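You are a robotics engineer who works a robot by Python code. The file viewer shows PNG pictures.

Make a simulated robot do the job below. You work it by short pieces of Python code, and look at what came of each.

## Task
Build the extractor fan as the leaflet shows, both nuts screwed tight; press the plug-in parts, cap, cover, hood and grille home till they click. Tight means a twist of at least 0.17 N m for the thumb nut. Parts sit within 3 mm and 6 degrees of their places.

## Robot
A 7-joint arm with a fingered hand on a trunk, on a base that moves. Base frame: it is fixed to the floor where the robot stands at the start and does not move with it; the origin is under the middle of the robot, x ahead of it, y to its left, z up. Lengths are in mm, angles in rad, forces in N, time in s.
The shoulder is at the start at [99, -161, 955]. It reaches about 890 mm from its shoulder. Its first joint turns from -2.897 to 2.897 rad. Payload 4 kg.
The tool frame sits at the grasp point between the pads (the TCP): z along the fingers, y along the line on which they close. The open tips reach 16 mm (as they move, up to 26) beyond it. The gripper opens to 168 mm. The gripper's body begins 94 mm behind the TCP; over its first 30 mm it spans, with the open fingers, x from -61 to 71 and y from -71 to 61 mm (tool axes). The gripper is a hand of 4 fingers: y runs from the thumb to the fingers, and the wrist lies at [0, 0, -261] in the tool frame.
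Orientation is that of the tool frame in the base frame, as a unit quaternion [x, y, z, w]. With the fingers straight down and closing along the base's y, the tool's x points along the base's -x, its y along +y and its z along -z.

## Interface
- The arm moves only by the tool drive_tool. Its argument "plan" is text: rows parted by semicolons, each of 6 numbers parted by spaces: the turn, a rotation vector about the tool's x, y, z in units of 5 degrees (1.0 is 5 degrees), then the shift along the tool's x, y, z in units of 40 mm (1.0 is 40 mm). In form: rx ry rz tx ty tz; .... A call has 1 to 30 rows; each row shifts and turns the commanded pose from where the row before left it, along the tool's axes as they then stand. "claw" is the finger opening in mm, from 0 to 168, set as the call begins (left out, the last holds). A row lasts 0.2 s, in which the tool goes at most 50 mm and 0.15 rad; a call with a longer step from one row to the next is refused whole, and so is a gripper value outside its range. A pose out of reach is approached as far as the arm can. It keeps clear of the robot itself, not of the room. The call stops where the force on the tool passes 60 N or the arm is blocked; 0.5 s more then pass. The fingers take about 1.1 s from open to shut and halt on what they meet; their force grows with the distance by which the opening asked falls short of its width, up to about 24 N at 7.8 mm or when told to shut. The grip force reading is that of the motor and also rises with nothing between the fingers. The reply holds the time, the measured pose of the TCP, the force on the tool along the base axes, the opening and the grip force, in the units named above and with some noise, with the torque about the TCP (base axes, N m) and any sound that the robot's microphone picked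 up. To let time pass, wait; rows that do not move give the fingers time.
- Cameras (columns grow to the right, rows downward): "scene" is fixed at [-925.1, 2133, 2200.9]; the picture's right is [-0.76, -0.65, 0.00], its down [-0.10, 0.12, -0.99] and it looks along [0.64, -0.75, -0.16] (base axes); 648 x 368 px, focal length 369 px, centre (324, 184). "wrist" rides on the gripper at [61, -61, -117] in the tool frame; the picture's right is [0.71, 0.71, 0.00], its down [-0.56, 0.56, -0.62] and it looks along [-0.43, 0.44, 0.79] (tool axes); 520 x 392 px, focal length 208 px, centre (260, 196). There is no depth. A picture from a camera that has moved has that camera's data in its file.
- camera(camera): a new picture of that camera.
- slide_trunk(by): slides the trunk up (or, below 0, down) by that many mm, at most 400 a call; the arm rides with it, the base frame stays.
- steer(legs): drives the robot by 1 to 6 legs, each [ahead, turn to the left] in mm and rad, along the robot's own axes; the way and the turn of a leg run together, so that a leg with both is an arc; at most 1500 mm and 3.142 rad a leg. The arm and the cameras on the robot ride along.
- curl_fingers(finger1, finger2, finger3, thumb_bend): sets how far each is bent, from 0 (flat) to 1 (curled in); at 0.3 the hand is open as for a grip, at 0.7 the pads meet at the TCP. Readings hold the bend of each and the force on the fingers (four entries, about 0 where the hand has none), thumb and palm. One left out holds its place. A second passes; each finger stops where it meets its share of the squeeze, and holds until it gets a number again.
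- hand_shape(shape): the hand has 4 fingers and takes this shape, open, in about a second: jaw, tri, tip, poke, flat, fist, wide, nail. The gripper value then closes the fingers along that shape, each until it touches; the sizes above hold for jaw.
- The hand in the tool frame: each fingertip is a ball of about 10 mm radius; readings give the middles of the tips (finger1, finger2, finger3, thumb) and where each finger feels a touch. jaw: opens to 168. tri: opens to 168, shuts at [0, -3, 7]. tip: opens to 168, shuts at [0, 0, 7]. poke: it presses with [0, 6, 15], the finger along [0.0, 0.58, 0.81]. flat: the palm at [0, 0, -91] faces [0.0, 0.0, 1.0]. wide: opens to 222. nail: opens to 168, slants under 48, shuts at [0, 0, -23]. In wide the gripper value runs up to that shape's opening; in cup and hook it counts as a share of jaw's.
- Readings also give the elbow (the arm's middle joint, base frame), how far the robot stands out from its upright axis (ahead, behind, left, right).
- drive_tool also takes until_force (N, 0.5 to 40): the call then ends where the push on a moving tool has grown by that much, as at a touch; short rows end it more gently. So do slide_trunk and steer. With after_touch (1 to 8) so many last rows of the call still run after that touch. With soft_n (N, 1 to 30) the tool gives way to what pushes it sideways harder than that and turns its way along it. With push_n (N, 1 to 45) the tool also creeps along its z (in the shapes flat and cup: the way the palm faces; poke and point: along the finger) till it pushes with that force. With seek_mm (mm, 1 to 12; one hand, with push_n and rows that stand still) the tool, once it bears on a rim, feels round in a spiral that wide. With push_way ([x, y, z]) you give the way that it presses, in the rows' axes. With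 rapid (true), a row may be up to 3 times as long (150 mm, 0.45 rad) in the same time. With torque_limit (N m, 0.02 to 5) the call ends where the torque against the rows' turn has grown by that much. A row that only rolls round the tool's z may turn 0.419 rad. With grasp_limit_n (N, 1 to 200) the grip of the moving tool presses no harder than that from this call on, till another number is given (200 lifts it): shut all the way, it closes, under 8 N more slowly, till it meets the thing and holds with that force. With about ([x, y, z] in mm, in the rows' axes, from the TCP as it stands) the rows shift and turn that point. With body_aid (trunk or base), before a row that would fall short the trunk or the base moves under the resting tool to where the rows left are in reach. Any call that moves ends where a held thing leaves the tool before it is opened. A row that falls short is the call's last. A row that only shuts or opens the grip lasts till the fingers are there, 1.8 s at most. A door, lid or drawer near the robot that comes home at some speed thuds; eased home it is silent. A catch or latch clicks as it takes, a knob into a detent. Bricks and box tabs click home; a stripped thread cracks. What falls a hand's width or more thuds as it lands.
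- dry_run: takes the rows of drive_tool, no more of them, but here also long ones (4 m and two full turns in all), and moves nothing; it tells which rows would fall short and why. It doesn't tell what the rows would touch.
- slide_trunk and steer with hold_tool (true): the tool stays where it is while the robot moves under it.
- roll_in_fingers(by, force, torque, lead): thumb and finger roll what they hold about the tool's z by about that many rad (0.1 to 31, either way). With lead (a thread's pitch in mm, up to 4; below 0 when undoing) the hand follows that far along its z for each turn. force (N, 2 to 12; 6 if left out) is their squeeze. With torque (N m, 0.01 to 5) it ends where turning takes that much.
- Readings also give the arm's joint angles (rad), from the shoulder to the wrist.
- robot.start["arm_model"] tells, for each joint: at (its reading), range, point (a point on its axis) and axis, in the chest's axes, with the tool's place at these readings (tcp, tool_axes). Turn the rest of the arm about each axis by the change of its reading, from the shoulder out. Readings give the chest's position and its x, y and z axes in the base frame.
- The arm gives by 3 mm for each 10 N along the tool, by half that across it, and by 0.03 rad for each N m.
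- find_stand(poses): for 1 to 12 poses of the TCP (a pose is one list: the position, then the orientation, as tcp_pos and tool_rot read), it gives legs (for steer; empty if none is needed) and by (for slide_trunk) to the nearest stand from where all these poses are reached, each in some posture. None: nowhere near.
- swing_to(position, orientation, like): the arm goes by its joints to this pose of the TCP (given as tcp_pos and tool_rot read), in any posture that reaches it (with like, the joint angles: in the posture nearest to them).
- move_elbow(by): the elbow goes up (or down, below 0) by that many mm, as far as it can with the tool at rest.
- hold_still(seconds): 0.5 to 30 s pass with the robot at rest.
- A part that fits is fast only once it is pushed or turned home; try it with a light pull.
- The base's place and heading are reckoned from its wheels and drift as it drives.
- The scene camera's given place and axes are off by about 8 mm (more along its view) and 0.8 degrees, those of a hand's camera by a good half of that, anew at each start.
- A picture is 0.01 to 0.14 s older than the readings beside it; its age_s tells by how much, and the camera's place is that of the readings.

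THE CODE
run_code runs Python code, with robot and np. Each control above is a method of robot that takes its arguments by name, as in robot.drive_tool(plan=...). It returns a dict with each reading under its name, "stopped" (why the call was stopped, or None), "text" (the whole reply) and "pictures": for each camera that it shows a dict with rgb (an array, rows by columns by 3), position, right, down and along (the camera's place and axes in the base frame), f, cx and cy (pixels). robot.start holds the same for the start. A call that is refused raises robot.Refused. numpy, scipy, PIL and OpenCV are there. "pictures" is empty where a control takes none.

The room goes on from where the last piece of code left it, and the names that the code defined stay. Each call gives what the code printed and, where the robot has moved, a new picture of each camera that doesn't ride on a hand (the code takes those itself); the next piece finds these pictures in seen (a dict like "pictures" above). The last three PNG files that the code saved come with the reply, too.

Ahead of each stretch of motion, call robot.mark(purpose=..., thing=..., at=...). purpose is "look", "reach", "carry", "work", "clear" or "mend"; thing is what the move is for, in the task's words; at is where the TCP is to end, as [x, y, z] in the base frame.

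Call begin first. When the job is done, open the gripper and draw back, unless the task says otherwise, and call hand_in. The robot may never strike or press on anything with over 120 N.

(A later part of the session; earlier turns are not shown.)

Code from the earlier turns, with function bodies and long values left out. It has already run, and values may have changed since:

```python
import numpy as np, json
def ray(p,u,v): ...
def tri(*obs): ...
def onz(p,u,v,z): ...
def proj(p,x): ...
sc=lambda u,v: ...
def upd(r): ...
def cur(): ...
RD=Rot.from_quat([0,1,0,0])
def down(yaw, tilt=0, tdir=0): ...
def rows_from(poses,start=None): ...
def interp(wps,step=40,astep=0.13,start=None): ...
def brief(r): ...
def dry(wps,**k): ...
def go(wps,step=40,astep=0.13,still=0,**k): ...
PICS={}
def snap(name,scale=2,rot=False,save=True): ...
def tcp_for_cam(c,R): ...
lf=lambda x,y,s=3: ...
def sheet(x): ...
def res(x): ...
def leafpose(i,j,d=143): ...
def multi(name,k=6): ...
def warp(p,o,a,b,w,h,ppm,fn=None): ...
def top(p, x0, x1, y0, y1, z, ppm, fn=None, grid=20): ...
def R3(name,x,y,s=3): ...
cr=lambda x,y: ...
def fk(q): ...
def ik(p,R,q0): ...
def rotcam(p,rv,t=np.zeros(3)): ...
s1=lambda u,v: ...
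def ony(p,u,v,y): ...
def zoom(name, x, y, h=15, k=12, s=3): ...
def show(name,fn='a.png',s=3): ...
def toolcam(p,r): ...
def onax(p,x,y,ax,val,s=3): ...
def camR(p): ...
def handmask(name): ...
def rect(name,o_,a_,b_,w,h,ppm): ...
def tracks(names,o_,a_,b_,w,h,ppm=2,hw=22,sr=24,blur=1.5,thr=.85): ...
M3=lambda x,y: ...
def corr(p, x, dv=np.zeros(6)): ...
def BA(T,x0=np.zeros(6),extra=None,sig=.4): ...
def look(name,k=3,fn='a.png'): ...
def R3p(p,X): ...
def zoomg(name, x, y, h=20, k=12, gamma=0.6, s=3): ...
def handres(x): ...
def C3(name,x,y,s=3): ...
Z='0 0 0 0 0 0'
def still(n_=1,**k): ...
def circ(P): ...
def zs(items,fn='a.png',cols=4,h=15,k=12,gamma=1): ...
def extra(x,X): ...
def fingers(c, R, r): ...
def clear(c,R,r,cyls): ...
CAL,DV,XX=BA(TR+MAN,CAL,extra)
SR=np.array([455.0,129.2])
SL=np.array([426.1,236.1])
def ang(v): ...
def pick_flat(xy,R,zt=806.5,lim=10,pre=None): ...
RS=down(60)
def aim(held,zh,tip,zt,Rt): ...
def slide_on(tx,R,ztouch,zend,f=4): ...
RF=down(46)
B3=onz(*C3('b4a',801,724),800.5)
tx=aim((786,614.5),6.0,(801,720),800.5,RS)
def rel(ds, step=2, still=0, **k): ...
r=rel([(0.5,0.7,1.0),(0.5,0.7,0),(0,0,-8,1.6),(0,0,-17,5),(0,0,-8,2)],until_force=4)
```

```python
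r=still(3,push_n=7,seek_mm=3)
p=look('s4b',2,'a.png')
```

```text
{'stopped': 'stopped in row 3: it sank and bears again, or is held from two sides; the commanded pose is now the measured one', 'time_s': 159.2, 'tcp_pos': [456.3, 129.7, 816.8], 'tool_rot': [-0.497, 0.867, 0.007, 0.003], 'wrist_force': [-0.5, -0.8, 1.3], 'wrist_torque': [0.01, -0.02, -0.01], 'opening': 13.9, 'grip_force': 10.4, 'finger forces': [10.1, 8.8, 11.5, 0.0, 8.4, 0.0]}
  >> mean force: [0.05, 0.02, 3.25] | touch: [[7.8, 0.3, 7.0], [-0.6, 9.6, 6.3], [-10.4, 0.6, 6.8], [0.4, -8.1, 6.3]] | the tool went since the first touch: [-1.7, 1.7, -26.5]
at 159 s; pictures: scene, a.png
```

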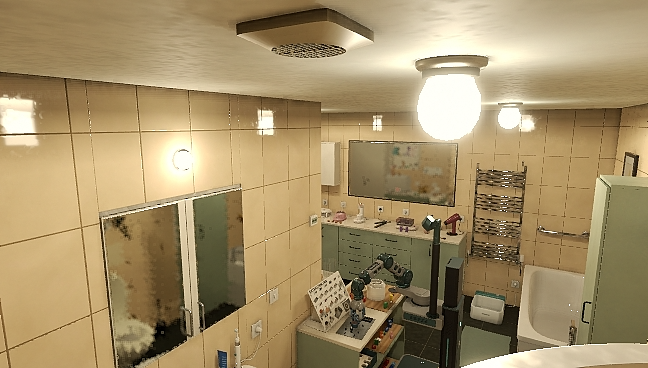

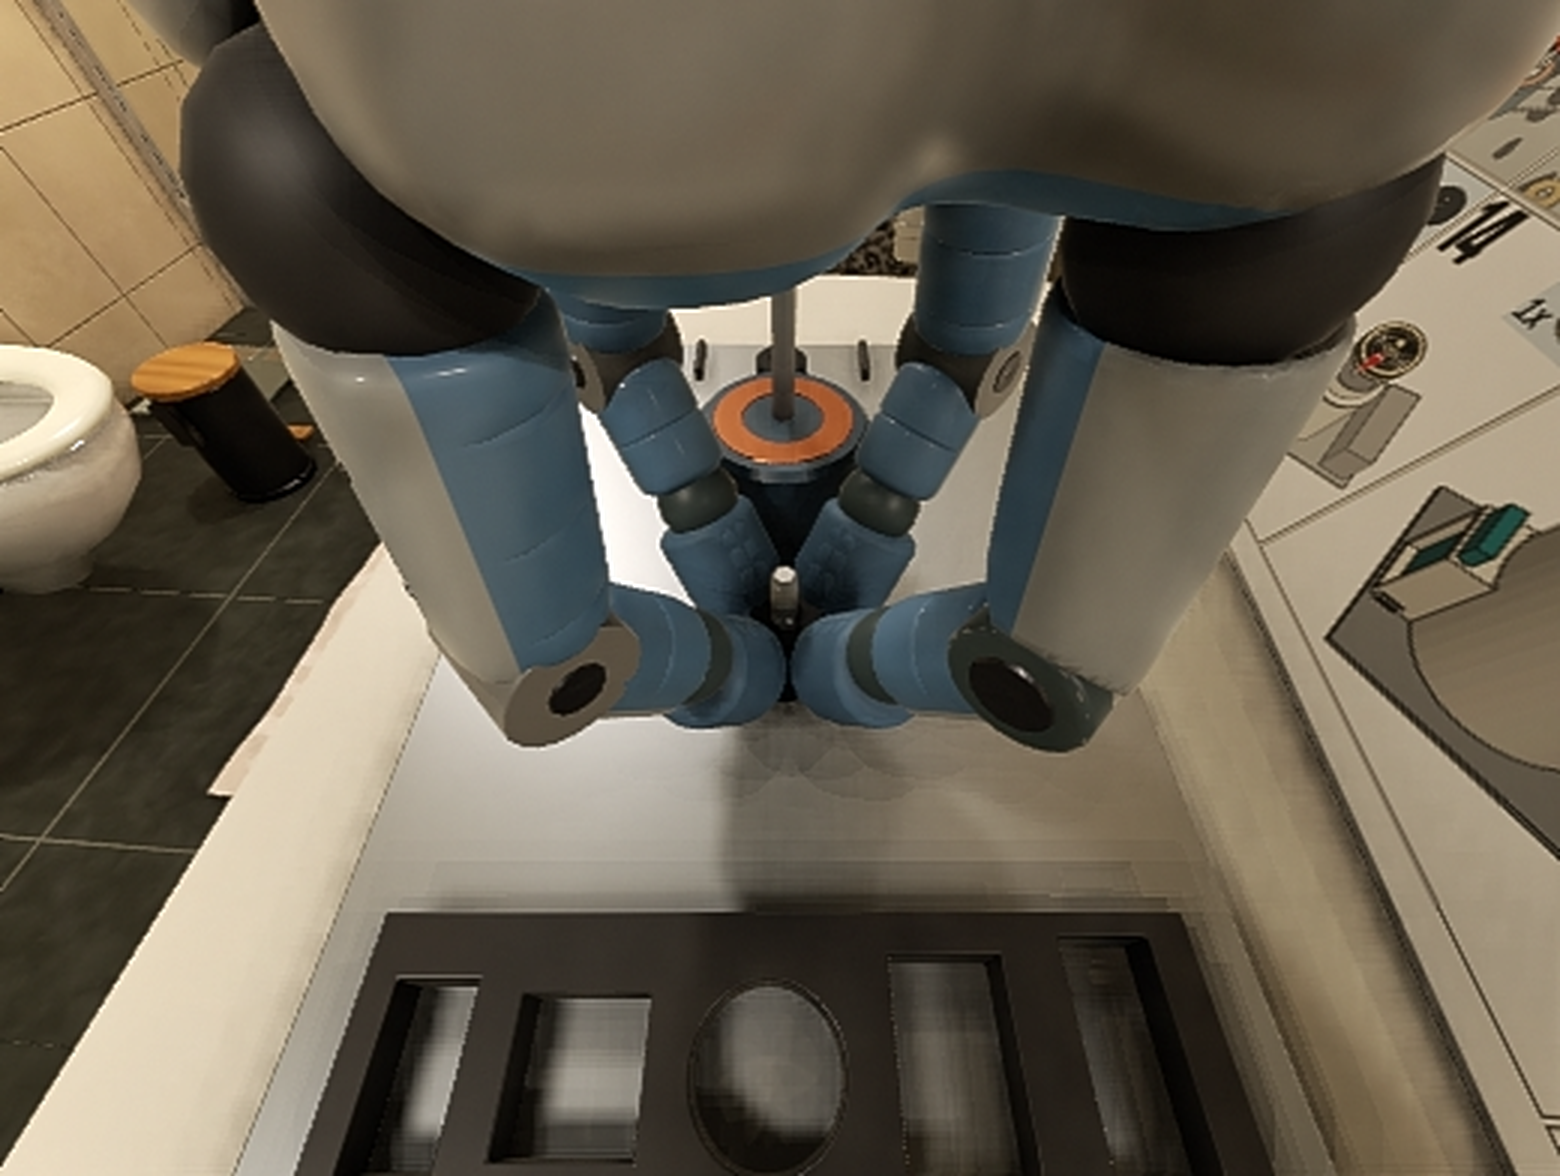

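```python
N1=tri(C3('m1',903,1098),C3('m3',929,1101),C3('m2',982,1121),C3('b2d',157,438));print('nut1',N1);N1=N1[0]
print('nut1 r',circ([onz(*C3('m1',*uv),N1[2]) for uv in ((855,1090),(900,1041),(954,1105),(912,1160))]))
G=[tri(C3('m1',*u1),C3('m3',*u2),C3('m2',*u3))[0] for u1,u2,u3 in (((616,1003),(616,1000),(498,965)),((737,1062),(747,1072),(700,1072)),((571,1093),(568,1097),(403,1123)))];print('green',G)
print(tri(C3('m1',616,1003),C3('b1a',271,549)),tri(C3('m1',571,1093),C3('b1a',223,587)))
HP=[onz(*C3('m1',*uv),788.7) for uv in ((962,815),(1000,890),(1070,965),(1150,1008),(1230,1023))]+[onz(*C3('b1a',*uv),788.7) for uv in ((625,575),(660,608),(720,628),(790,631),(835,622))]+[onz(*C3('b4a',*uv),788.7) for uv in ((215,555),(265,533),(305,505))]
print('hood',circ(HP))
zs([('m2',982,1110),('b1a',909,785),('b2c',237,632),('b2c',133,413)],cols=2,h=28,k=10)
```

```text
nut1 (array([ 455.5, -260.3,  801.2]), [0.4, 0.9, 0.6, 0.8])
nut1 r (array([ 456. , -260.8,   12.6]), np.float64(0.4))
green [array([ 437. , -185.9,  824.3]), array([ 440.8, -219.1,  822.6]), array([ 418. , -187.9,  825.1])]
(array([ 437.6, -187.3,  829.2]), [0.1, 0.1]) (array([ 418.6, -188.7,  828.5]), [0.2, 0.2])
hood (array([ 583.9, -307.4,   72.9]), np.float64(2.2))
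at 159 s; pictures: a.png
```

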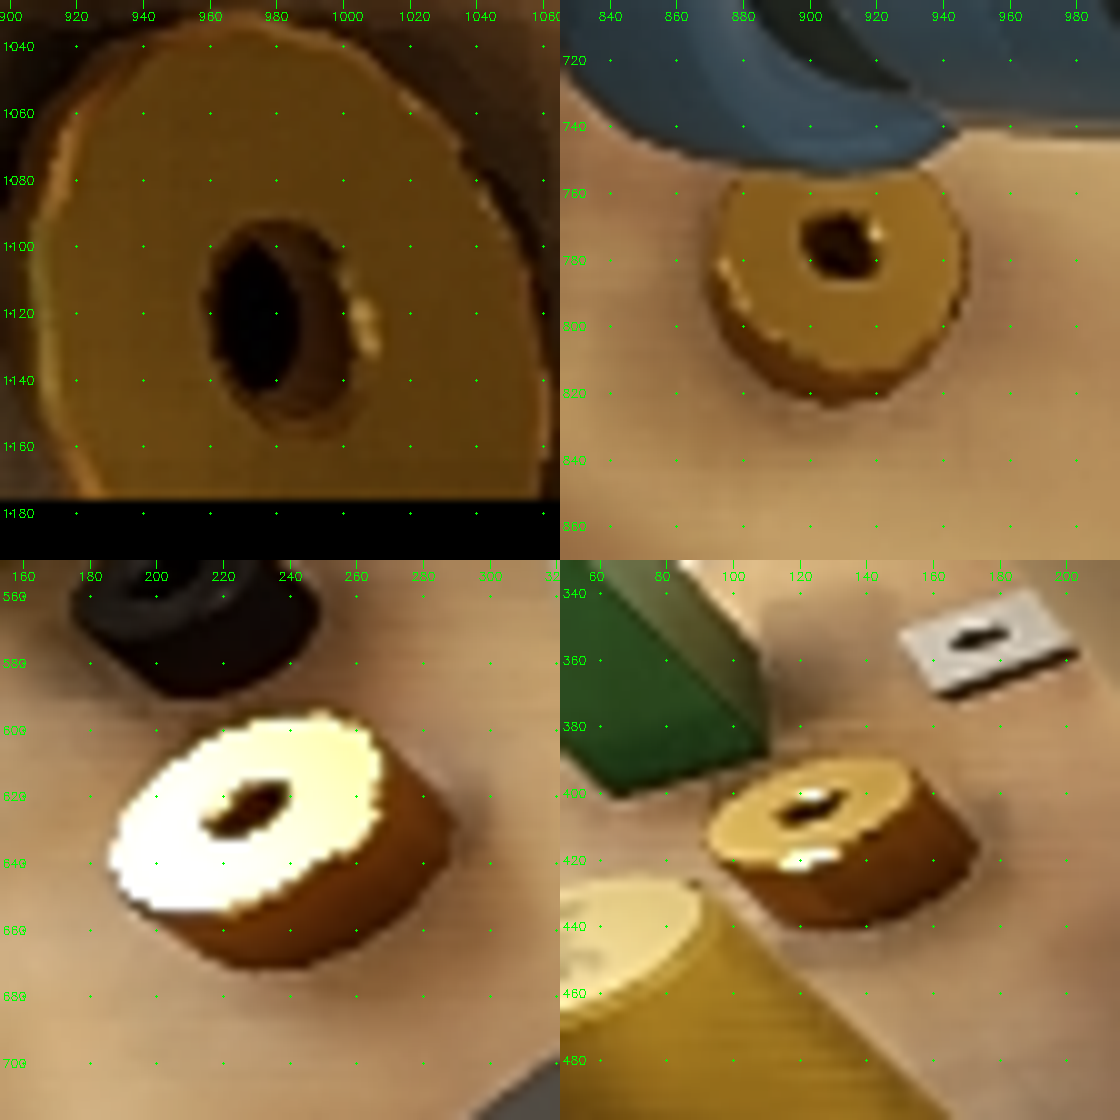

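```python
def dist2d(P,ob):
    if ob[0]=='c': return max(np.hypot(P[0]-ob[1],P[1]-ob[2])-ob[3],0)
    _,x,y,hx,hy,a_=ob[:6];ca,sa=np.cos(np.radians(a_)),np.sin(np.radians(a_));dx,dy=P[0]-x,P[1]-y
    return np.hypot(max(abs(ca*dx+sa*dy)-hx,0),max(abs(-sa*dx+ca*dy)-hy,0))
def fing2(c,R,r,which=(0,1,2,3)):
    out=[]
    for k,a_ in enumerate(np.radians([0,90,180,270])):
        rk=r[k] if np.ndim(r) else r
        if rk is None: prof=np.array([(124,-12,10),(100,-36,11),(83,-55,12),(52,-92,14)])
        else: prof=np.array([(rk,7,10),(rk+7.5,-3,10.5),(rk+15,-13,9.5),(rk+24,-27,11),(rk*.75+39,-44,12),(rk*.4+45,-68,12),(52,-92,14)])
        for A_,B_ in zip(prof[:-1],prof[1:]):
            for t in np.linspace(0,1,4):
                rr,z,rad=A_+(B_-A_)*t;out.append((c+R.apply([rr*np.cos(a_),rr*np.sin(a_),z]),rad,k))
    return out
def clr(c,R,r,obs):
    F=fing2(np.array(c,float),R,r)
    return {nm:min(round(float(np.hypot(dist2d(P,ob),max(P[2]-ob[-1],0))-s_),1) for P,s_,k in F) for nm,ob in obs.items()}
OB=dict(hood=('c',583.5,-307.5,72,898),green=('b',429.7,-204,9.6,16,5,829),yel=('c',460.6,-342,12.5,836),spacer=('c',438,-299.5,8,801),filt=('c',529,-510,52,793),knob=('c',529,-510,10,813))
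for ps in range(0,90,6):print(ps,clr([*N1[:2],806],down(ps),27,OB))
N2=np.array([492.8,-421.2])
print()
for ps in range(0,90,10):print(ps,clr([*N2,806],down(ps),27,{k:OB[k] for k in('hood','yel','knob')}))
print(onz(*C3('parts1',920,1142),801),onz(*C3('parts1',820,1060),801))
```

```text
0 {'hood': -0.6, 'green': 4.9, 'yel': 4.0, 'spacer': 1.5, 'filt': 150.5, 'knob': 185.6}
6 {'hood': 3.3, 'green': -0.1, 'yel': 3.8, 'spacer': 4.5, 'filt': 148.7, 'knob': 183.8}
12 {'hood': 7.9, 'green': -5.2, 'yel': 5.3, 'spacer': 7.7, 'filt': 147.8, 'knob': 182.8}
18 {'hood': 13.1, 'green': -10.1, 'yel': 8.2, 'spacer': 10.7, 'filt': 147.6, 'knob': 182.6}
24 {'hood': 18.7, 'green': -10.5, 'yel': 12.3, 'spacer': 10.7, 'filt': 148.2, 'knob': 183.3}
30 {'hood': 14.5, 'green': -10.5, 'yel': 17.2, 'spacer': 7.6, 'filt': 149.6, 'knob': 184.7}
36 {'hood': 9.2, 'green': -9.3, 'yel': 22.5, 'spacer': 4.5, 'filt': 151.7, 'knob': 186.9}
42 {'hood': 4.4, 'green': -6.7, 'yel': 28.2, 'spacer': 1.5, 'filt': 154.5, 'knob': 189.9}
48 {'hood': 0.3, 'green': -3.2, 'yel': 33.7, 'spacer': -1.2, 'filt': 158.0, 'knob': 193.5}
54 {'hood': -3.0, 'green': 1.7, 'yel': 29.2, 'spacer': -3.2, 'filt': 162.0, 'knob': 197.7}
60 {'hood': -5.3, 'green': 6.8, 'yel': 23.6, 'spacer': -4.4, 'filt': 166.5, 'knob': 202.4}
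66 {'hood': -6.6, 'green': 11.8, 'yel': 18.2, 'spacer': -4.8, 'filt': 164.1, 'knob': 199.8}
72 {'hood': -6.7, 'green': 16.3, 'yel': 13.2, 'spacer': -4.4, 'filt': 159.8, 'knob': 195.4}
78 {'hood': -5.8, 'green': 12.7, 'yel': 8.9, 'spacer': -3.2, 'filt': 156.0, 'knob': 191.5}
84 {'hood': -3.7, 'green': 9.1, 'yel': 5.7, 'spacer': -1.1, 'filt': 152.9, 'knob': 188.2}

0 {'hood': 21.8, 'yel': 16.5, 'knob': 35.8}
10 {'hood': 24.4, 'yel': 10.0, 'knob': 31.3}
20 {'hood': 15.8, 'yel': 6.9, 'knob': 29.3}
30 {'hood': 8.8, 'yel': 8.2, 'knob': 30.1}
40 {'hood': 4.2, 'yel': 13.4, 'knob': 33.6}
50 {'hood': 2.2, 'yel': 21.2, 'knob': 39.2}
60 {'hood': 3.3, 'yel': 30.3, 'knob': 46.4}
70 {'hood': 7.3, 'yel': 34.4, 'knob': 49.8}
80 {'hood': 13.6, 'yel': 25.0, 'knob': 42.2}
[ 434.8 -301.   801. ] [ 452.5 -262.   801. ]
at 159 s; pictures: none, as the robot has not moved
```

```python
robot.mark(purpose='clear',thing='rubber bush',at=[456,129,900])
r=still(1,claw=33)
robot.mark(purpose='reach',thing='thumb nut',at=[455,-260,806])
RN=down(4)
r=go([((456,129,850),RS,16),((456,115,900),RS,30),((450,-60,930),down(28)),((447,-235,935),RN),((451,-260,900),RN,25),((452,-260.5,868),RN,16)],step=40,still=2)
p=look('n1a',3,'a.png')
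print(R3p(corr(p,CAL),N1),r['fingertips'])
```

```text
{'stopped': None, 'time_s': 160.4, 'tcp_pos': [456.4, 129.7, 816.5], 'tool_rot': [-0.497, 0.867, 0.006, 0.003], 'wrist_force': [-0.4, -0.1, 0.6], 'wrist_torque': [-0.01, -0.02, 0.03], 'opening': 34.4, 'grip_force': 0.0, 'finger forces': [0.0, 0.0, 0.0, 0.0, 0.0, 0.0]}
  >> mean force: [-0.27, -0.51, 0.54]
{'stopped': None, 'time_s': 165.1, 'tcp_pos': [452.0, -260.8, 867.8], 'tool_rot': [-0.037, 0.999, 0.001, 0.001], 'wrist_force': [0.1, 0.2, 0.5], 'wrist_torque': [0.0, 0.04, -0.02], 'opening': 34.1, 'grip_force': 0.0, 'finger forces': [0.0, 0.1, 0.0, 0.1, 0.1, 0.1]}
  >> mean force: [-0.09, -0.3, -0.05]
[791. 724.] [[26.3, 0.1, 6.9], [0.4, 25.6, 5.3], [-25.9, -0.3, 7.2], [-0.1, -25.9, 5.7]]
at 165 s; pictures: scene, a.png
```

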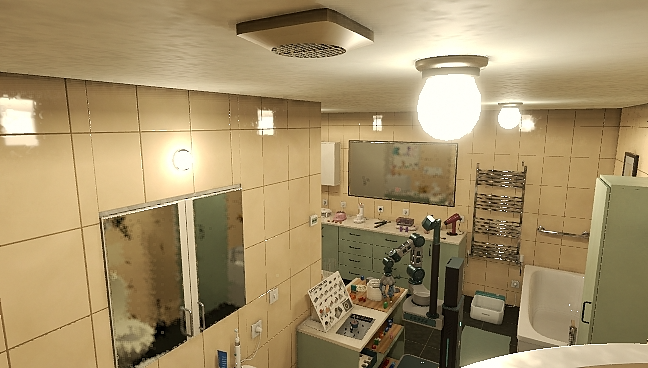

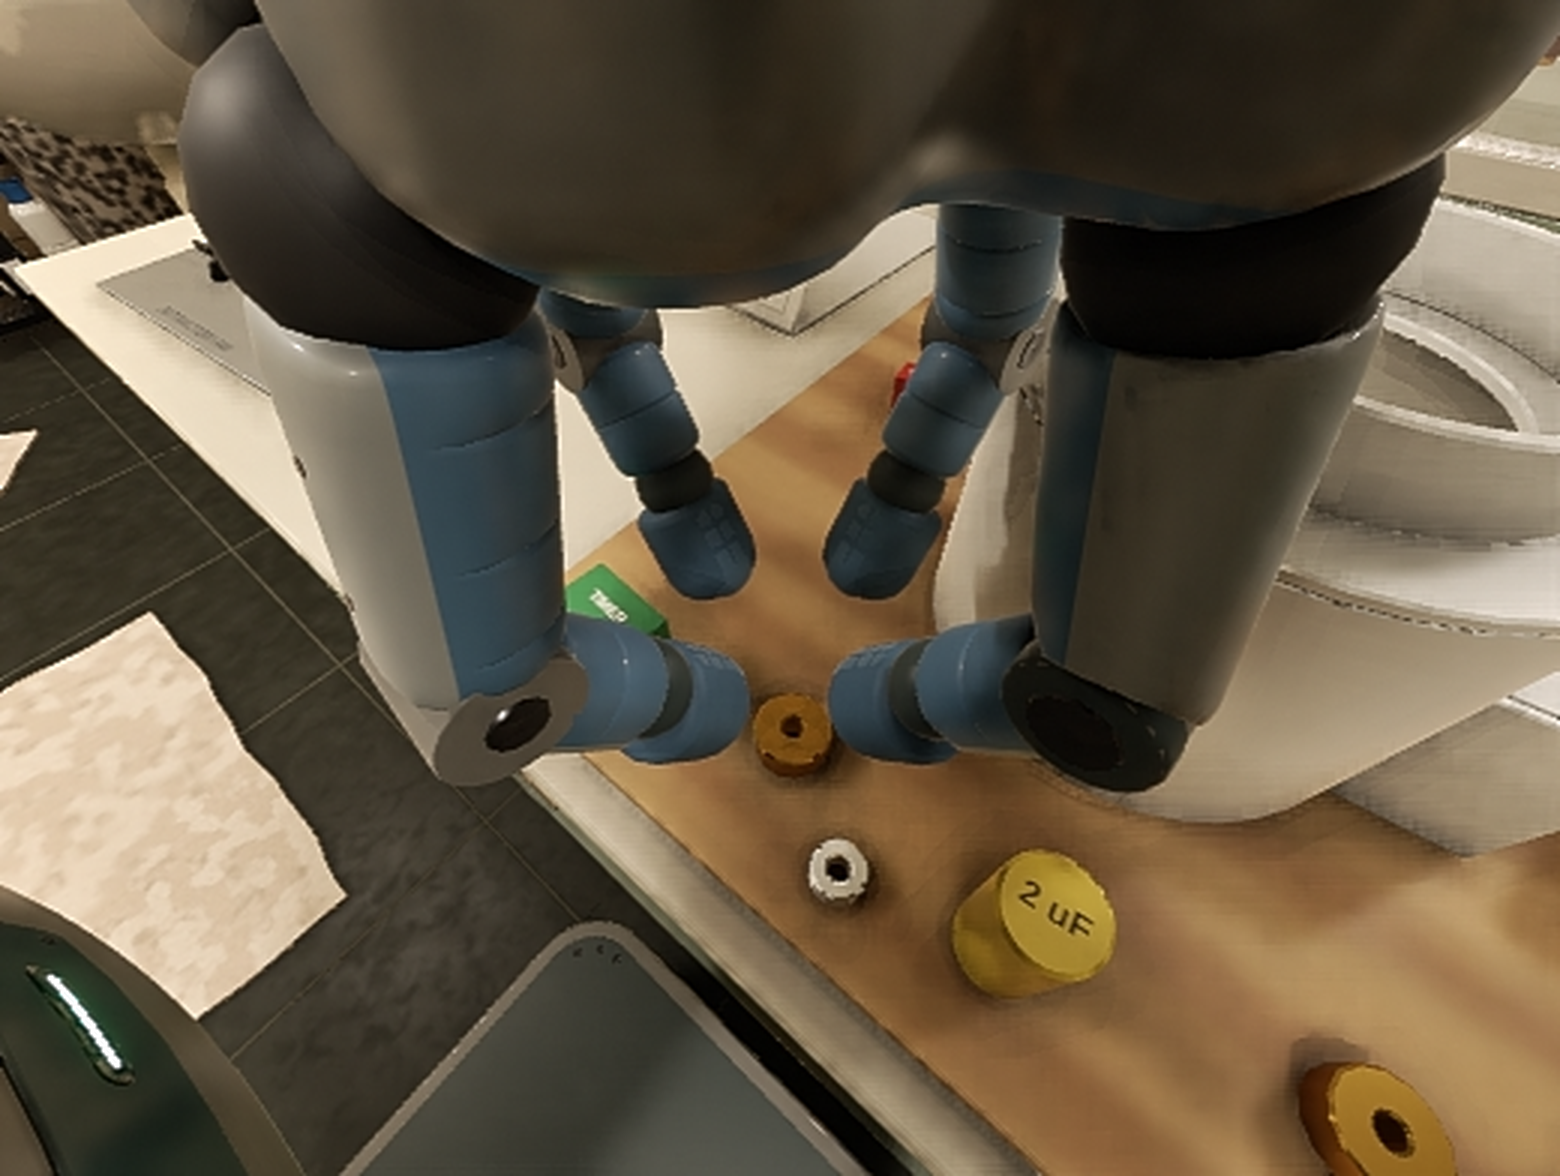

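```python
print('spacer',onz(*C3('n1a',838,869),799),'yel top',onz(*C3('n1a',1056,914),836),'nut2',onz(*C3('n1a',1393,1131),801.5))
pick_flat(np.array([454.8,-260.5]),RN,806,12)
p=look('n1b',2,'b.png')
robot.mark(purpose='carry',thing='thumb nut',at=[426,236,843])
RT=down(-30)
r=go([((454,-260,830),RN,12),((450,-259,880),RN,30),((444,-225,925),RN),((440,-30,930),down(-14)),((430,200,915),RT),((426,235,895),RT,25),((425.5,235.5,866),RT,12)],step=45,still=2)
p=look('n1c',3,None)
zs([('n1c',790,725),('n1c',790,630)],'a.png',cols=2,h=25,gamma=.7)
```

```text
spacer [ 437.7 -300.8  799. ] yel top [ 458.9 -342.1  836. ] nut2 [ 493.3 -419.8  801.5]
{'stopped': None, 'time_s': 166.3, 'tcp_pos': [455.9, -259.7, 813.1], 'tool_rot': [-0.033, 0.999, 0.001, 0.001], 'wrist_force': [0.2, 0.3, -0.2], 'wrist_torque': [-0.01, -0.03, -0.03], 'opening': 34.1, 'grip_force': 0.1, 'finger forces': [0.0, 0.0, 0.0, 0.0, 0.0, 0.0]}
{'stopped': "stopped in row 6: the force on the tool changed by as much as was asked; the commanded pose now lies on the row's line, as far along as the tool got", 'time_s': 168.2, 'tcp_pos': [453.8, -260.3, 806.8], 'tool_rot': [-0.036, 0.999, -0.002, -0.002], 'wrist_force': [-0.1, -0.8, 1.5], 'wrist_torque': [0.0, 0.06, -0.01], 'opening': 34.5, 'grip_force': 0.1, 'finger forces': [1.4, 0.0, 0.0, 0.1, 0.0, 0.1]}
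  >> touch: [[26.8, 1.8, 18.1], -, -, -]
{'stopped': None, 'time_s': 169.5, 'tcp_pos': [453.9, -260.2, 806.6], 'tool_rot': [-0.036, 0.999, -0.002, -0.001], 'wrist_force': [-0.5, 0.2, 0.2], 'wrist_torque': [0.03, 0.03, 0.01], 'opening': 21.9, 'grip_force': 11.8, 'finger forces': [11.1, 10.2, 10.5, 0.1, 10.4, 0.0]}
  >> mean force: [-0.1, -0.17, 1.03] | touch: [[11.6, 0.7, 6.8], [0.2, 12.9, 5.9], [-13.3, -0.3, 6.3], [0.0, -11.7, 5.0]]
[[18.1, -0.1, 5.6], [-0.6, 18.7, 6.1], [-19.1, 0.5, 5.7], [0.1, -18.4, 5.8]]
{'stopped': None, 'time_s': 174.6, 'tcp_pos': [428.2, 234.1, 864.4], 'tool_rot': [0.258, 0.966, 0.001, 0.001], 'wrist_force': [-0.9, -1.0, 0.8], 'wrist_torque': [0.05, -0.01, 0.0], 'opening': 21.8, 'grip_force': 12.2, 'finger forces': [10.3, 10.2, 10.5, 0.0, 9.6, 0.0]}
  >> mean force: [0.06, 0.11, -0.71] | touch: [[12.7, 0.0, 6.2], [0.1, 13.2, 6.9], [-12.6, 0.1, 6.2], [-0.1, -11.3, 5.3]]
at 175 s; pictures: scene, b.png, a.png
```

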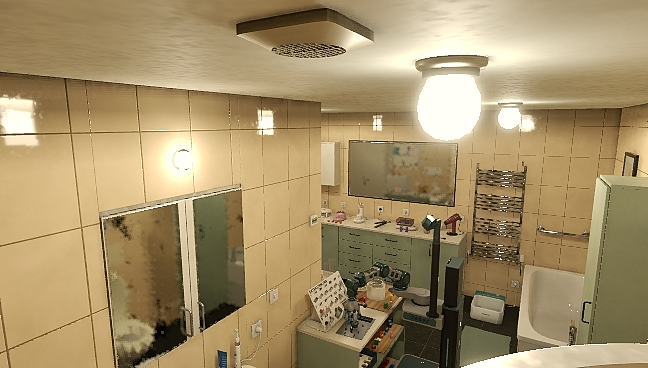

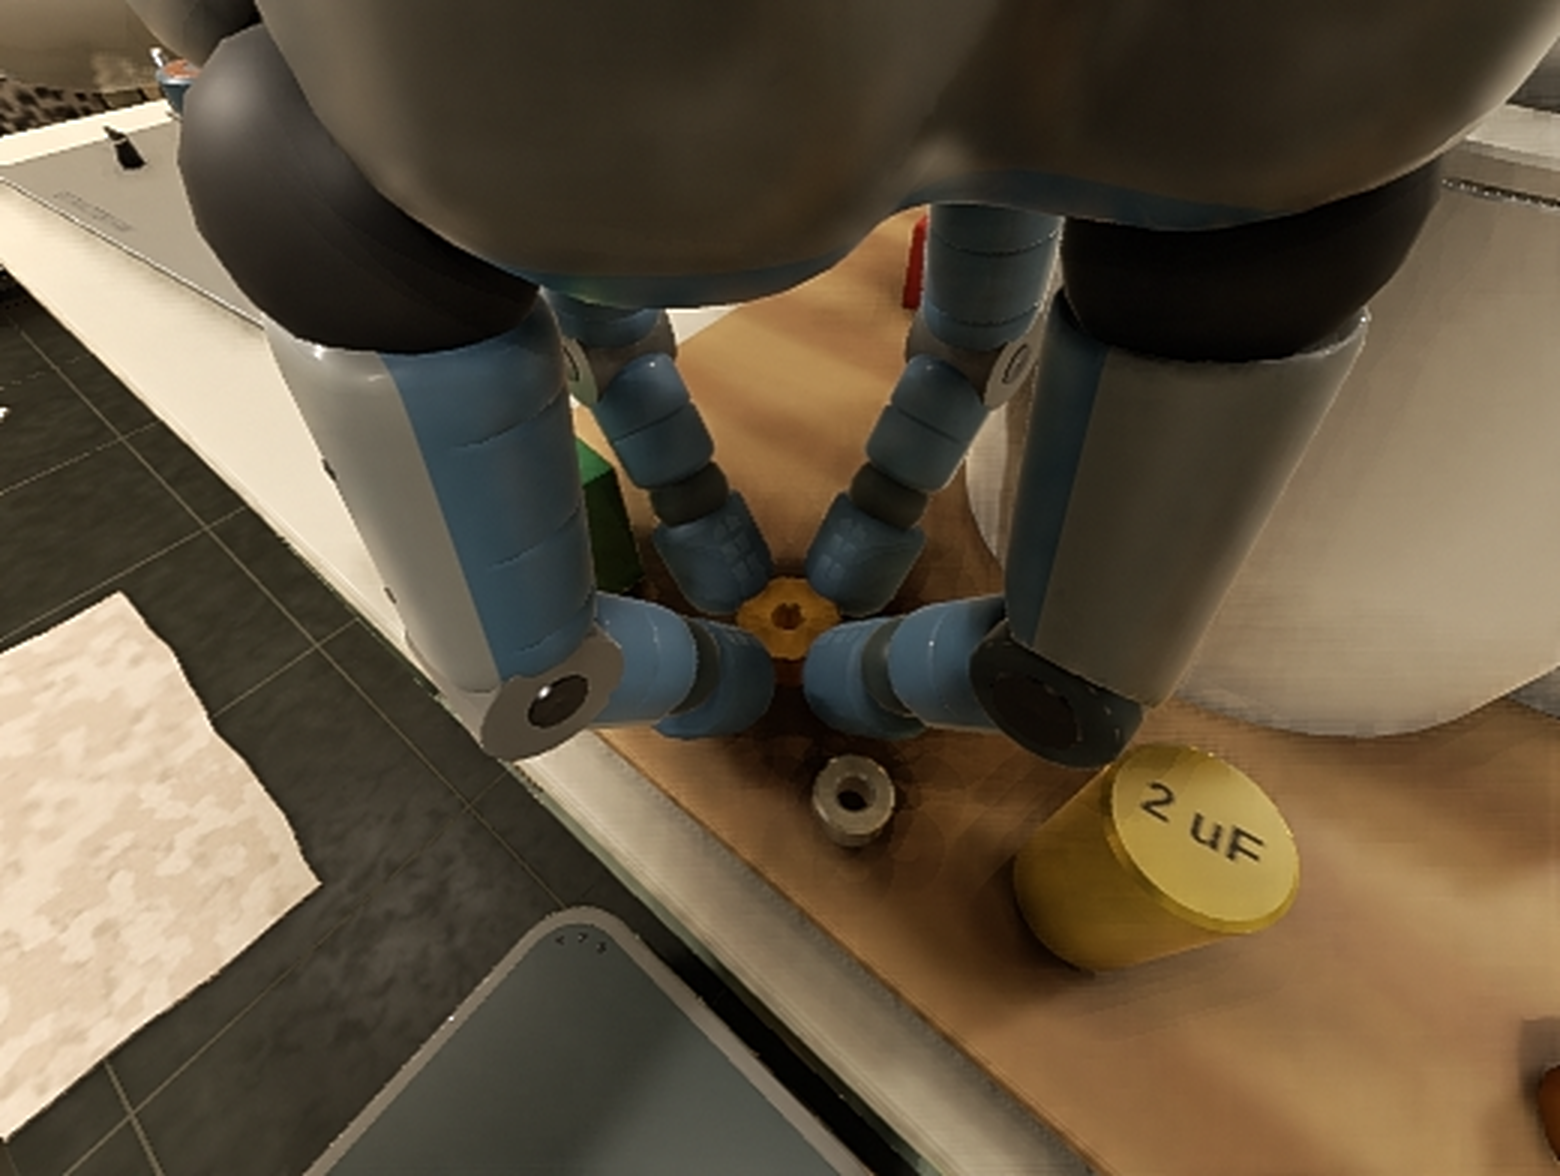

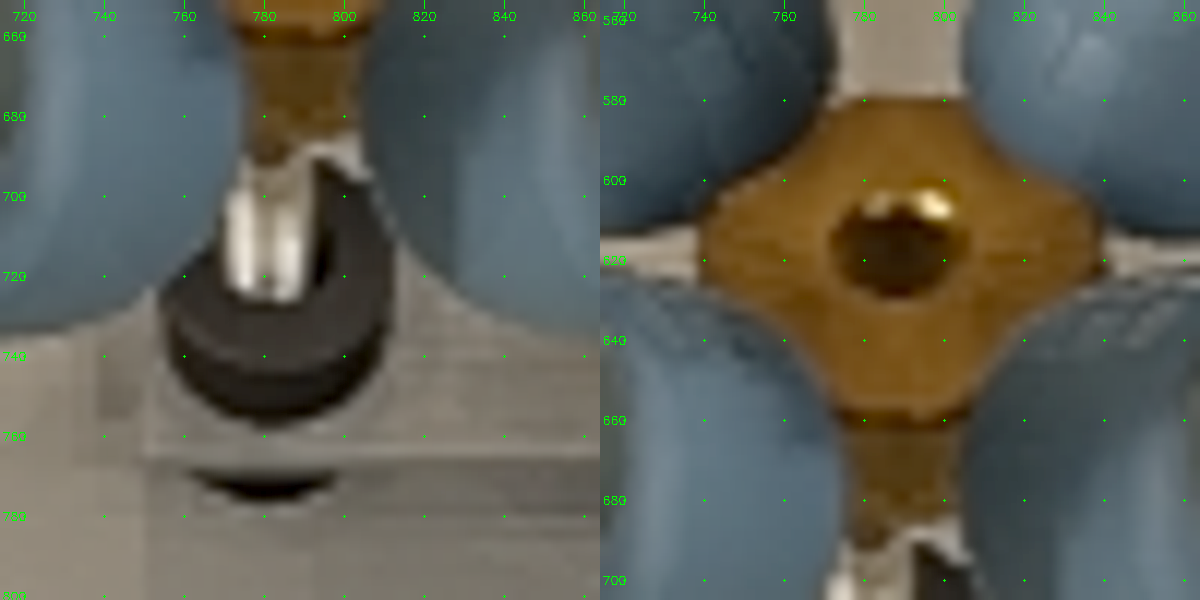

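```python
tx=aim((788,615),5.2,(781,717),812,cur()[1])
c,R=cur();d=tx-c[:2];print(d)
r=rel([(d[0]*.8,d[1]*.8,-5,3),(0,0,-9,4.5)],still=1)
c,R=cur();print(tx-c[:2])
```

```text
held [-0.9  0.7  5.2] target in base [425.7 235.  812. ] tcp goal [424.5 234.8]
[-3.65319139  0.73491871]
{'stopped': None, 'time_s': 176.0, 'tcp_pos': [424.0, 234.5, 853.1], 'tool_rot': [0.258, 0.966, 0.001, 0.001], 'wrist_force': [-1.0, -0.3, -0.3], 'wrist_torque': [0.02, -0.03, -0.05], 'opening': 22.2, 'grip_force': 12.6, 'finger forces': [11.6, 10.3, 11.8, 0.0, 9.2, 0.0]}
  >> touch: [[12.2, 0.3, 6.3], [0.8, 13.1, 6.6], [-12.5, -0.2, 5.7], [-0.6, -12.2, 6.3]]
[0.54680861 0.33491871]
at 176 s; pictures: scene
```

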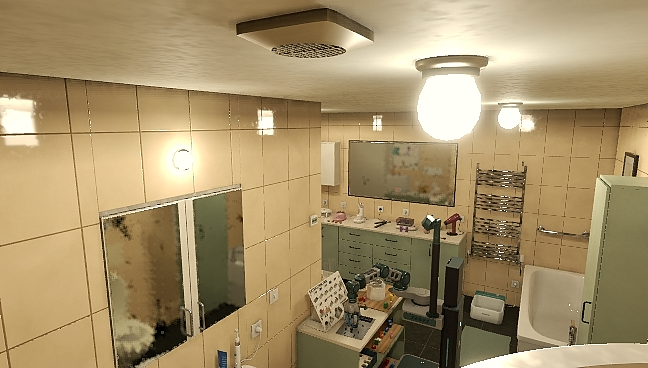

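```python
r=rel([(0.7,0.5,-4,2),(0,0,-21,1.5)],until_force=3)
p=look('n1d',3,None)
zs([('n1d',790,725),('n1d',790,630)],'a.png',cols=2,h=25,gamma=.7)
```

```text
{'stopped': "stopped in row 14: the force on the tool changed by as much as was asked; the commanded pose now lies on the row's line, as far along as the tool got", 'time_s': 179.3, 'tcp_pos': [425.1, 236.1, 833.8], 'tool_rot': [0.258, 0.966, 0.001, 0.001], 'wrist_force': [1.6, 2.5, -0.9], 'wrist_torque': [-0.01, 0.0, -0.01], 'opening': 22.3, 'grip_force': 11.6, 'finger forces': [11.2, 11.6, 11.6, 0.0, 8.3, 0.0]}
  >> touch: [[10.7, -0.5, 5.9], [-0.6, 13.0, 6.1], [-13.3, -0.2, 5.2], [-0.4, -12.1, 5.8]]
at 179 s; pictures: scene, a.png
```

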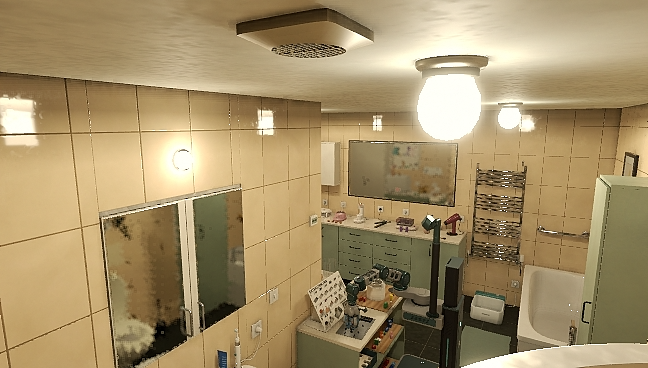

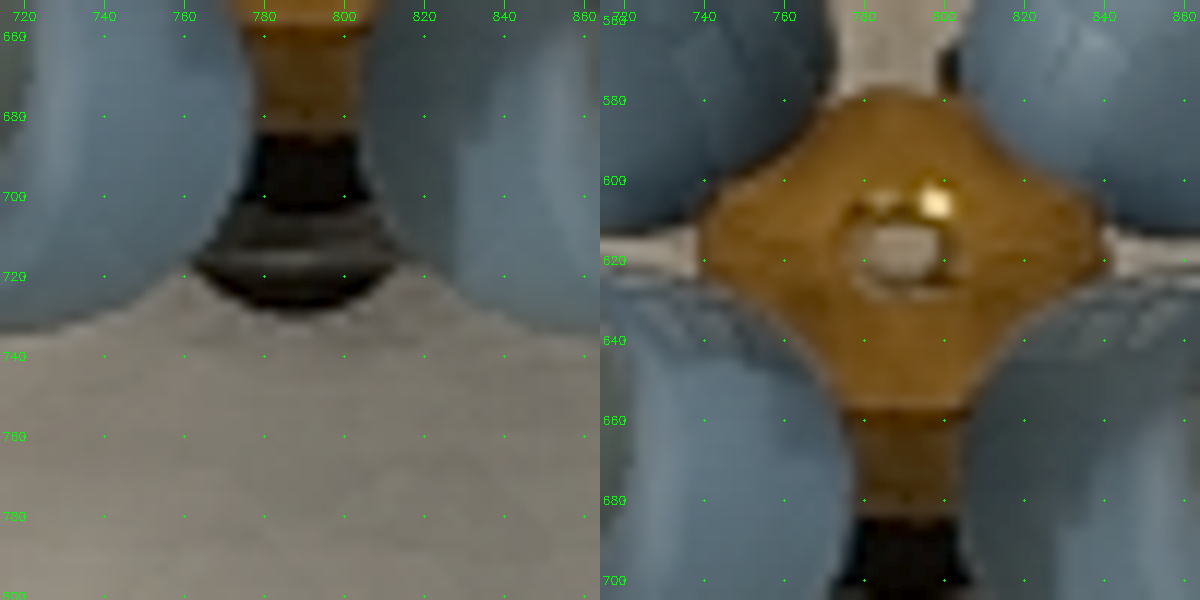

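```python
robot.mark(purpose='work',thing='thumb nut',at=[426,236,827])
r=upd(robot.hand_shape(shape='tip'));brief(r)
r=rel([(0.3,0.3,-4,1)],claw=36,still=3);print(r['fingertips'])
p=look('n1e',3,'b.png')
```

```text
{'stopped': None, 'time_s': 180.2, 'tcp_pos': [424.5, 235.0, 835.4], 'tool_rot': [0.258, 0.966, 0.001, 0.001], 'wrist_force': [0.7, 1.0, -0.1], 'wrist_torque': [-0.02, -0.03, 0.0], 'opening': 168.3, 'grip_force': 0.0, 'finger forces': [0.0, 0.0, 0.0, 0.0, 0.1, 0.0]}
{'stopped': None, 'time_s': 183.7, 'tcp_pos': [424.7, 235.6, 829.2], 'tool_rot': [0.258, 0.966, 0.001, 0.001], 'wrist_force': [0.0, 0.1, 0.2], 'wrist_torque': [-0.01, -0.02, 0.0], 'opening': 35.4, 'grip_force': 0.1, 'finger forces': [0.1, 0.0, 0.1, 0.0, 0.0, 0.0]}
  >> mean force: [-0.08, 0.29, 0.04]
[[124.3, 0.1, -12.5], [0.3, 26.6, 7.2], [-124.1, -0.6, -13.3], [-0.2, -27.8, 6.7]]
at 184 s; pictures: scene, b.png
```

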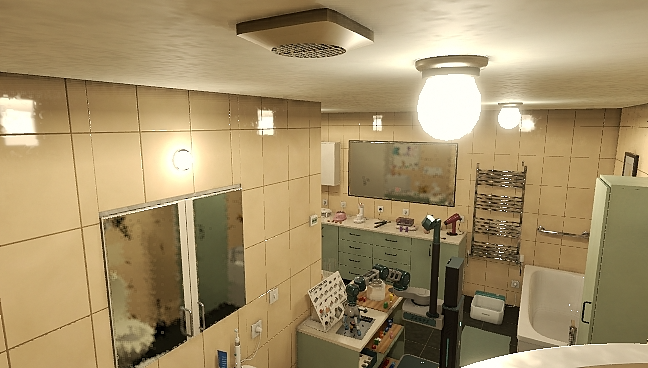

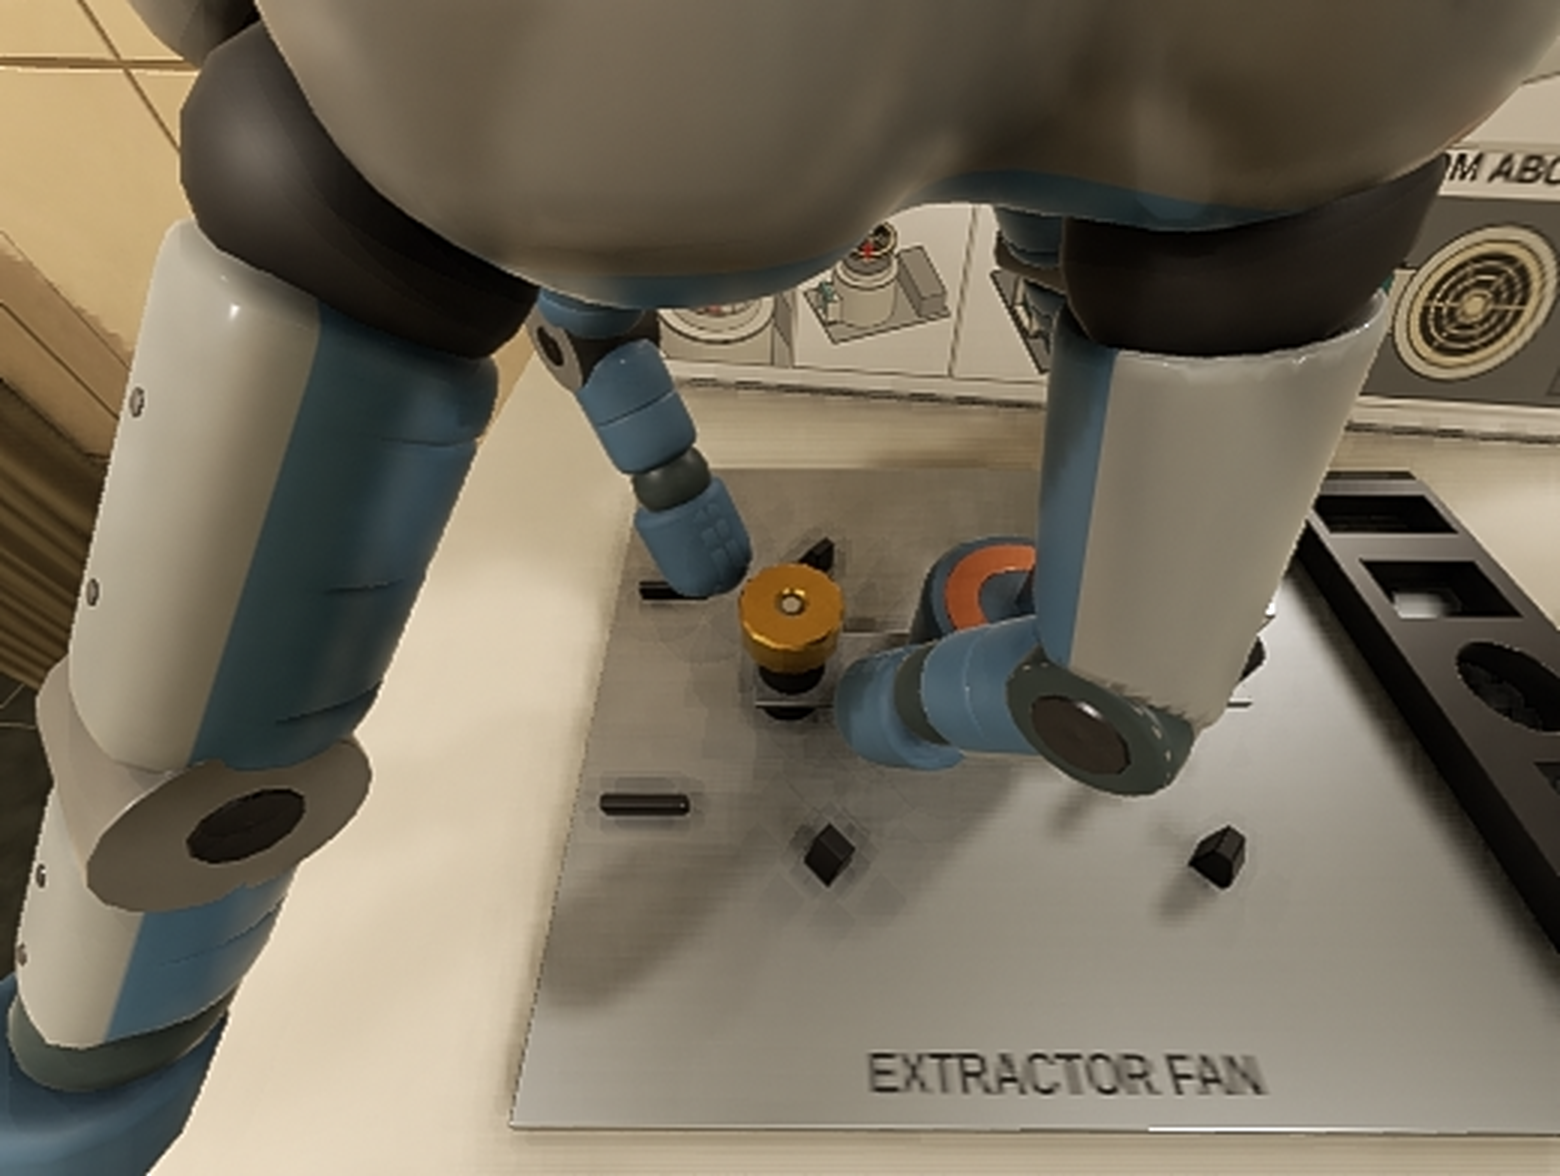

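```python
r=upd(robot.roll_in_fingers(by=6.3,force=8,torque=0.08,lead=1.0));print(r['text'])
p=look('n1f',3,None)
zs([('n1e',790,640),('n1f',790,640)],'a.png',cols=2,h=32,k=10,gamma=.7)
```

```text
time_s: 230.1
tcp_pos: [425.9, 236.4, 838.5]
tool_rot: [0.964, 0.267, -0.011, 0.015]
wrist_force: [0.5, 0.4, 0.0]
mean force: [-0.01, 0.21, 1.28]
wrist_torque: [0.01, -0.01, -0.02]
opening: 27.2
grip_force: 0.1
shape: tip
bend: [0.12, 0.66, 0.17, 0.63]
finger forces: [0.0, 0.3, 0.1, 0.0, 0.8, 0.1]
fingertips: [[115.7, 0.2, -5.5], [-0.3, 18.8, 5.5], [-110.4, 0.2, -1.2], [0.2, -21.1, 5.2]]
touch: [-, -, -, [0.6, -13.6, 9.5]]
joint angles: [-0.572, -0.567, 0.771, 1.265, -0.017, 1.14, 2.375]
elbow: [367.3, -18.3, 1195.5]
trunk travel left (down, up): [-516.0, 74.0]
robot x, y, heading: [136.1, -346.5, 0.192]
stands out: [518.0, 261.0, 628.0, 267.0]
chest position: [136.7, -348.6, 1031.2]
chest axes: [[0.9819, 0.1892, 0.0], [-0.1892, 0.9819, -0.0003], [-0.0001, 0.0002, 1.0]]
fingers rolled: 6.301
strokes: 7
at 230 s; pictures: scene, a.png
```

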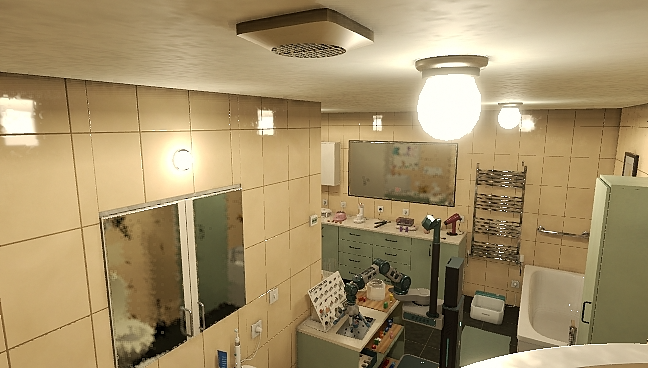

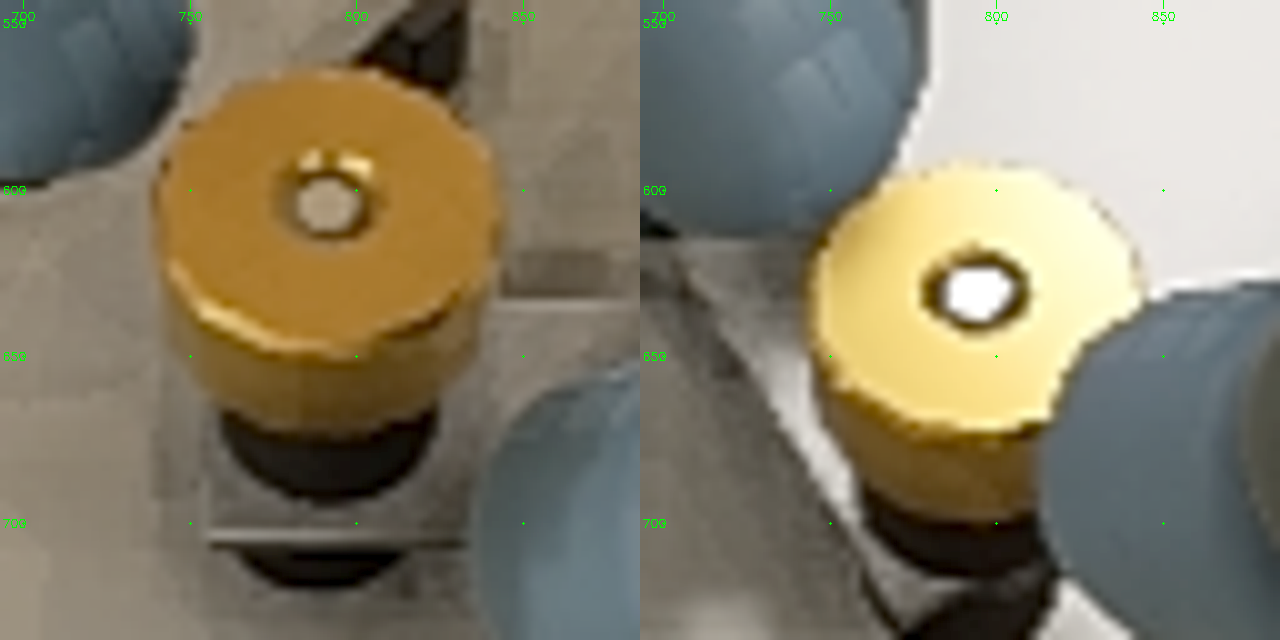

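```python
show('n1f')
pc=corr(PICS['n1f'],CAL)
print(cur()[0],(cur()[1]*RD.inv()).as_rotvec()*57.3)
print([R3p(pc,X) for X in ([*SL,828.3],[*SL,812],[440.8,182.6,881],[440.8,182.6,832],[*SR,828.3])])
print(tri(C3('n1e',791,604),C3('n1f',794,631)))
```

```text
[425.9 236.4 838.5] [  -1.70050817   -2.31887478 -149.02635244]
[array([785., 637.]), array([784., 673.]), array([667., 324.]), array([690., 489.]), array([626., 401.])]
(array([424.3, 235.4, 830.2]), [0.8, 0.8])
at 230 s; pictures: a.png
```

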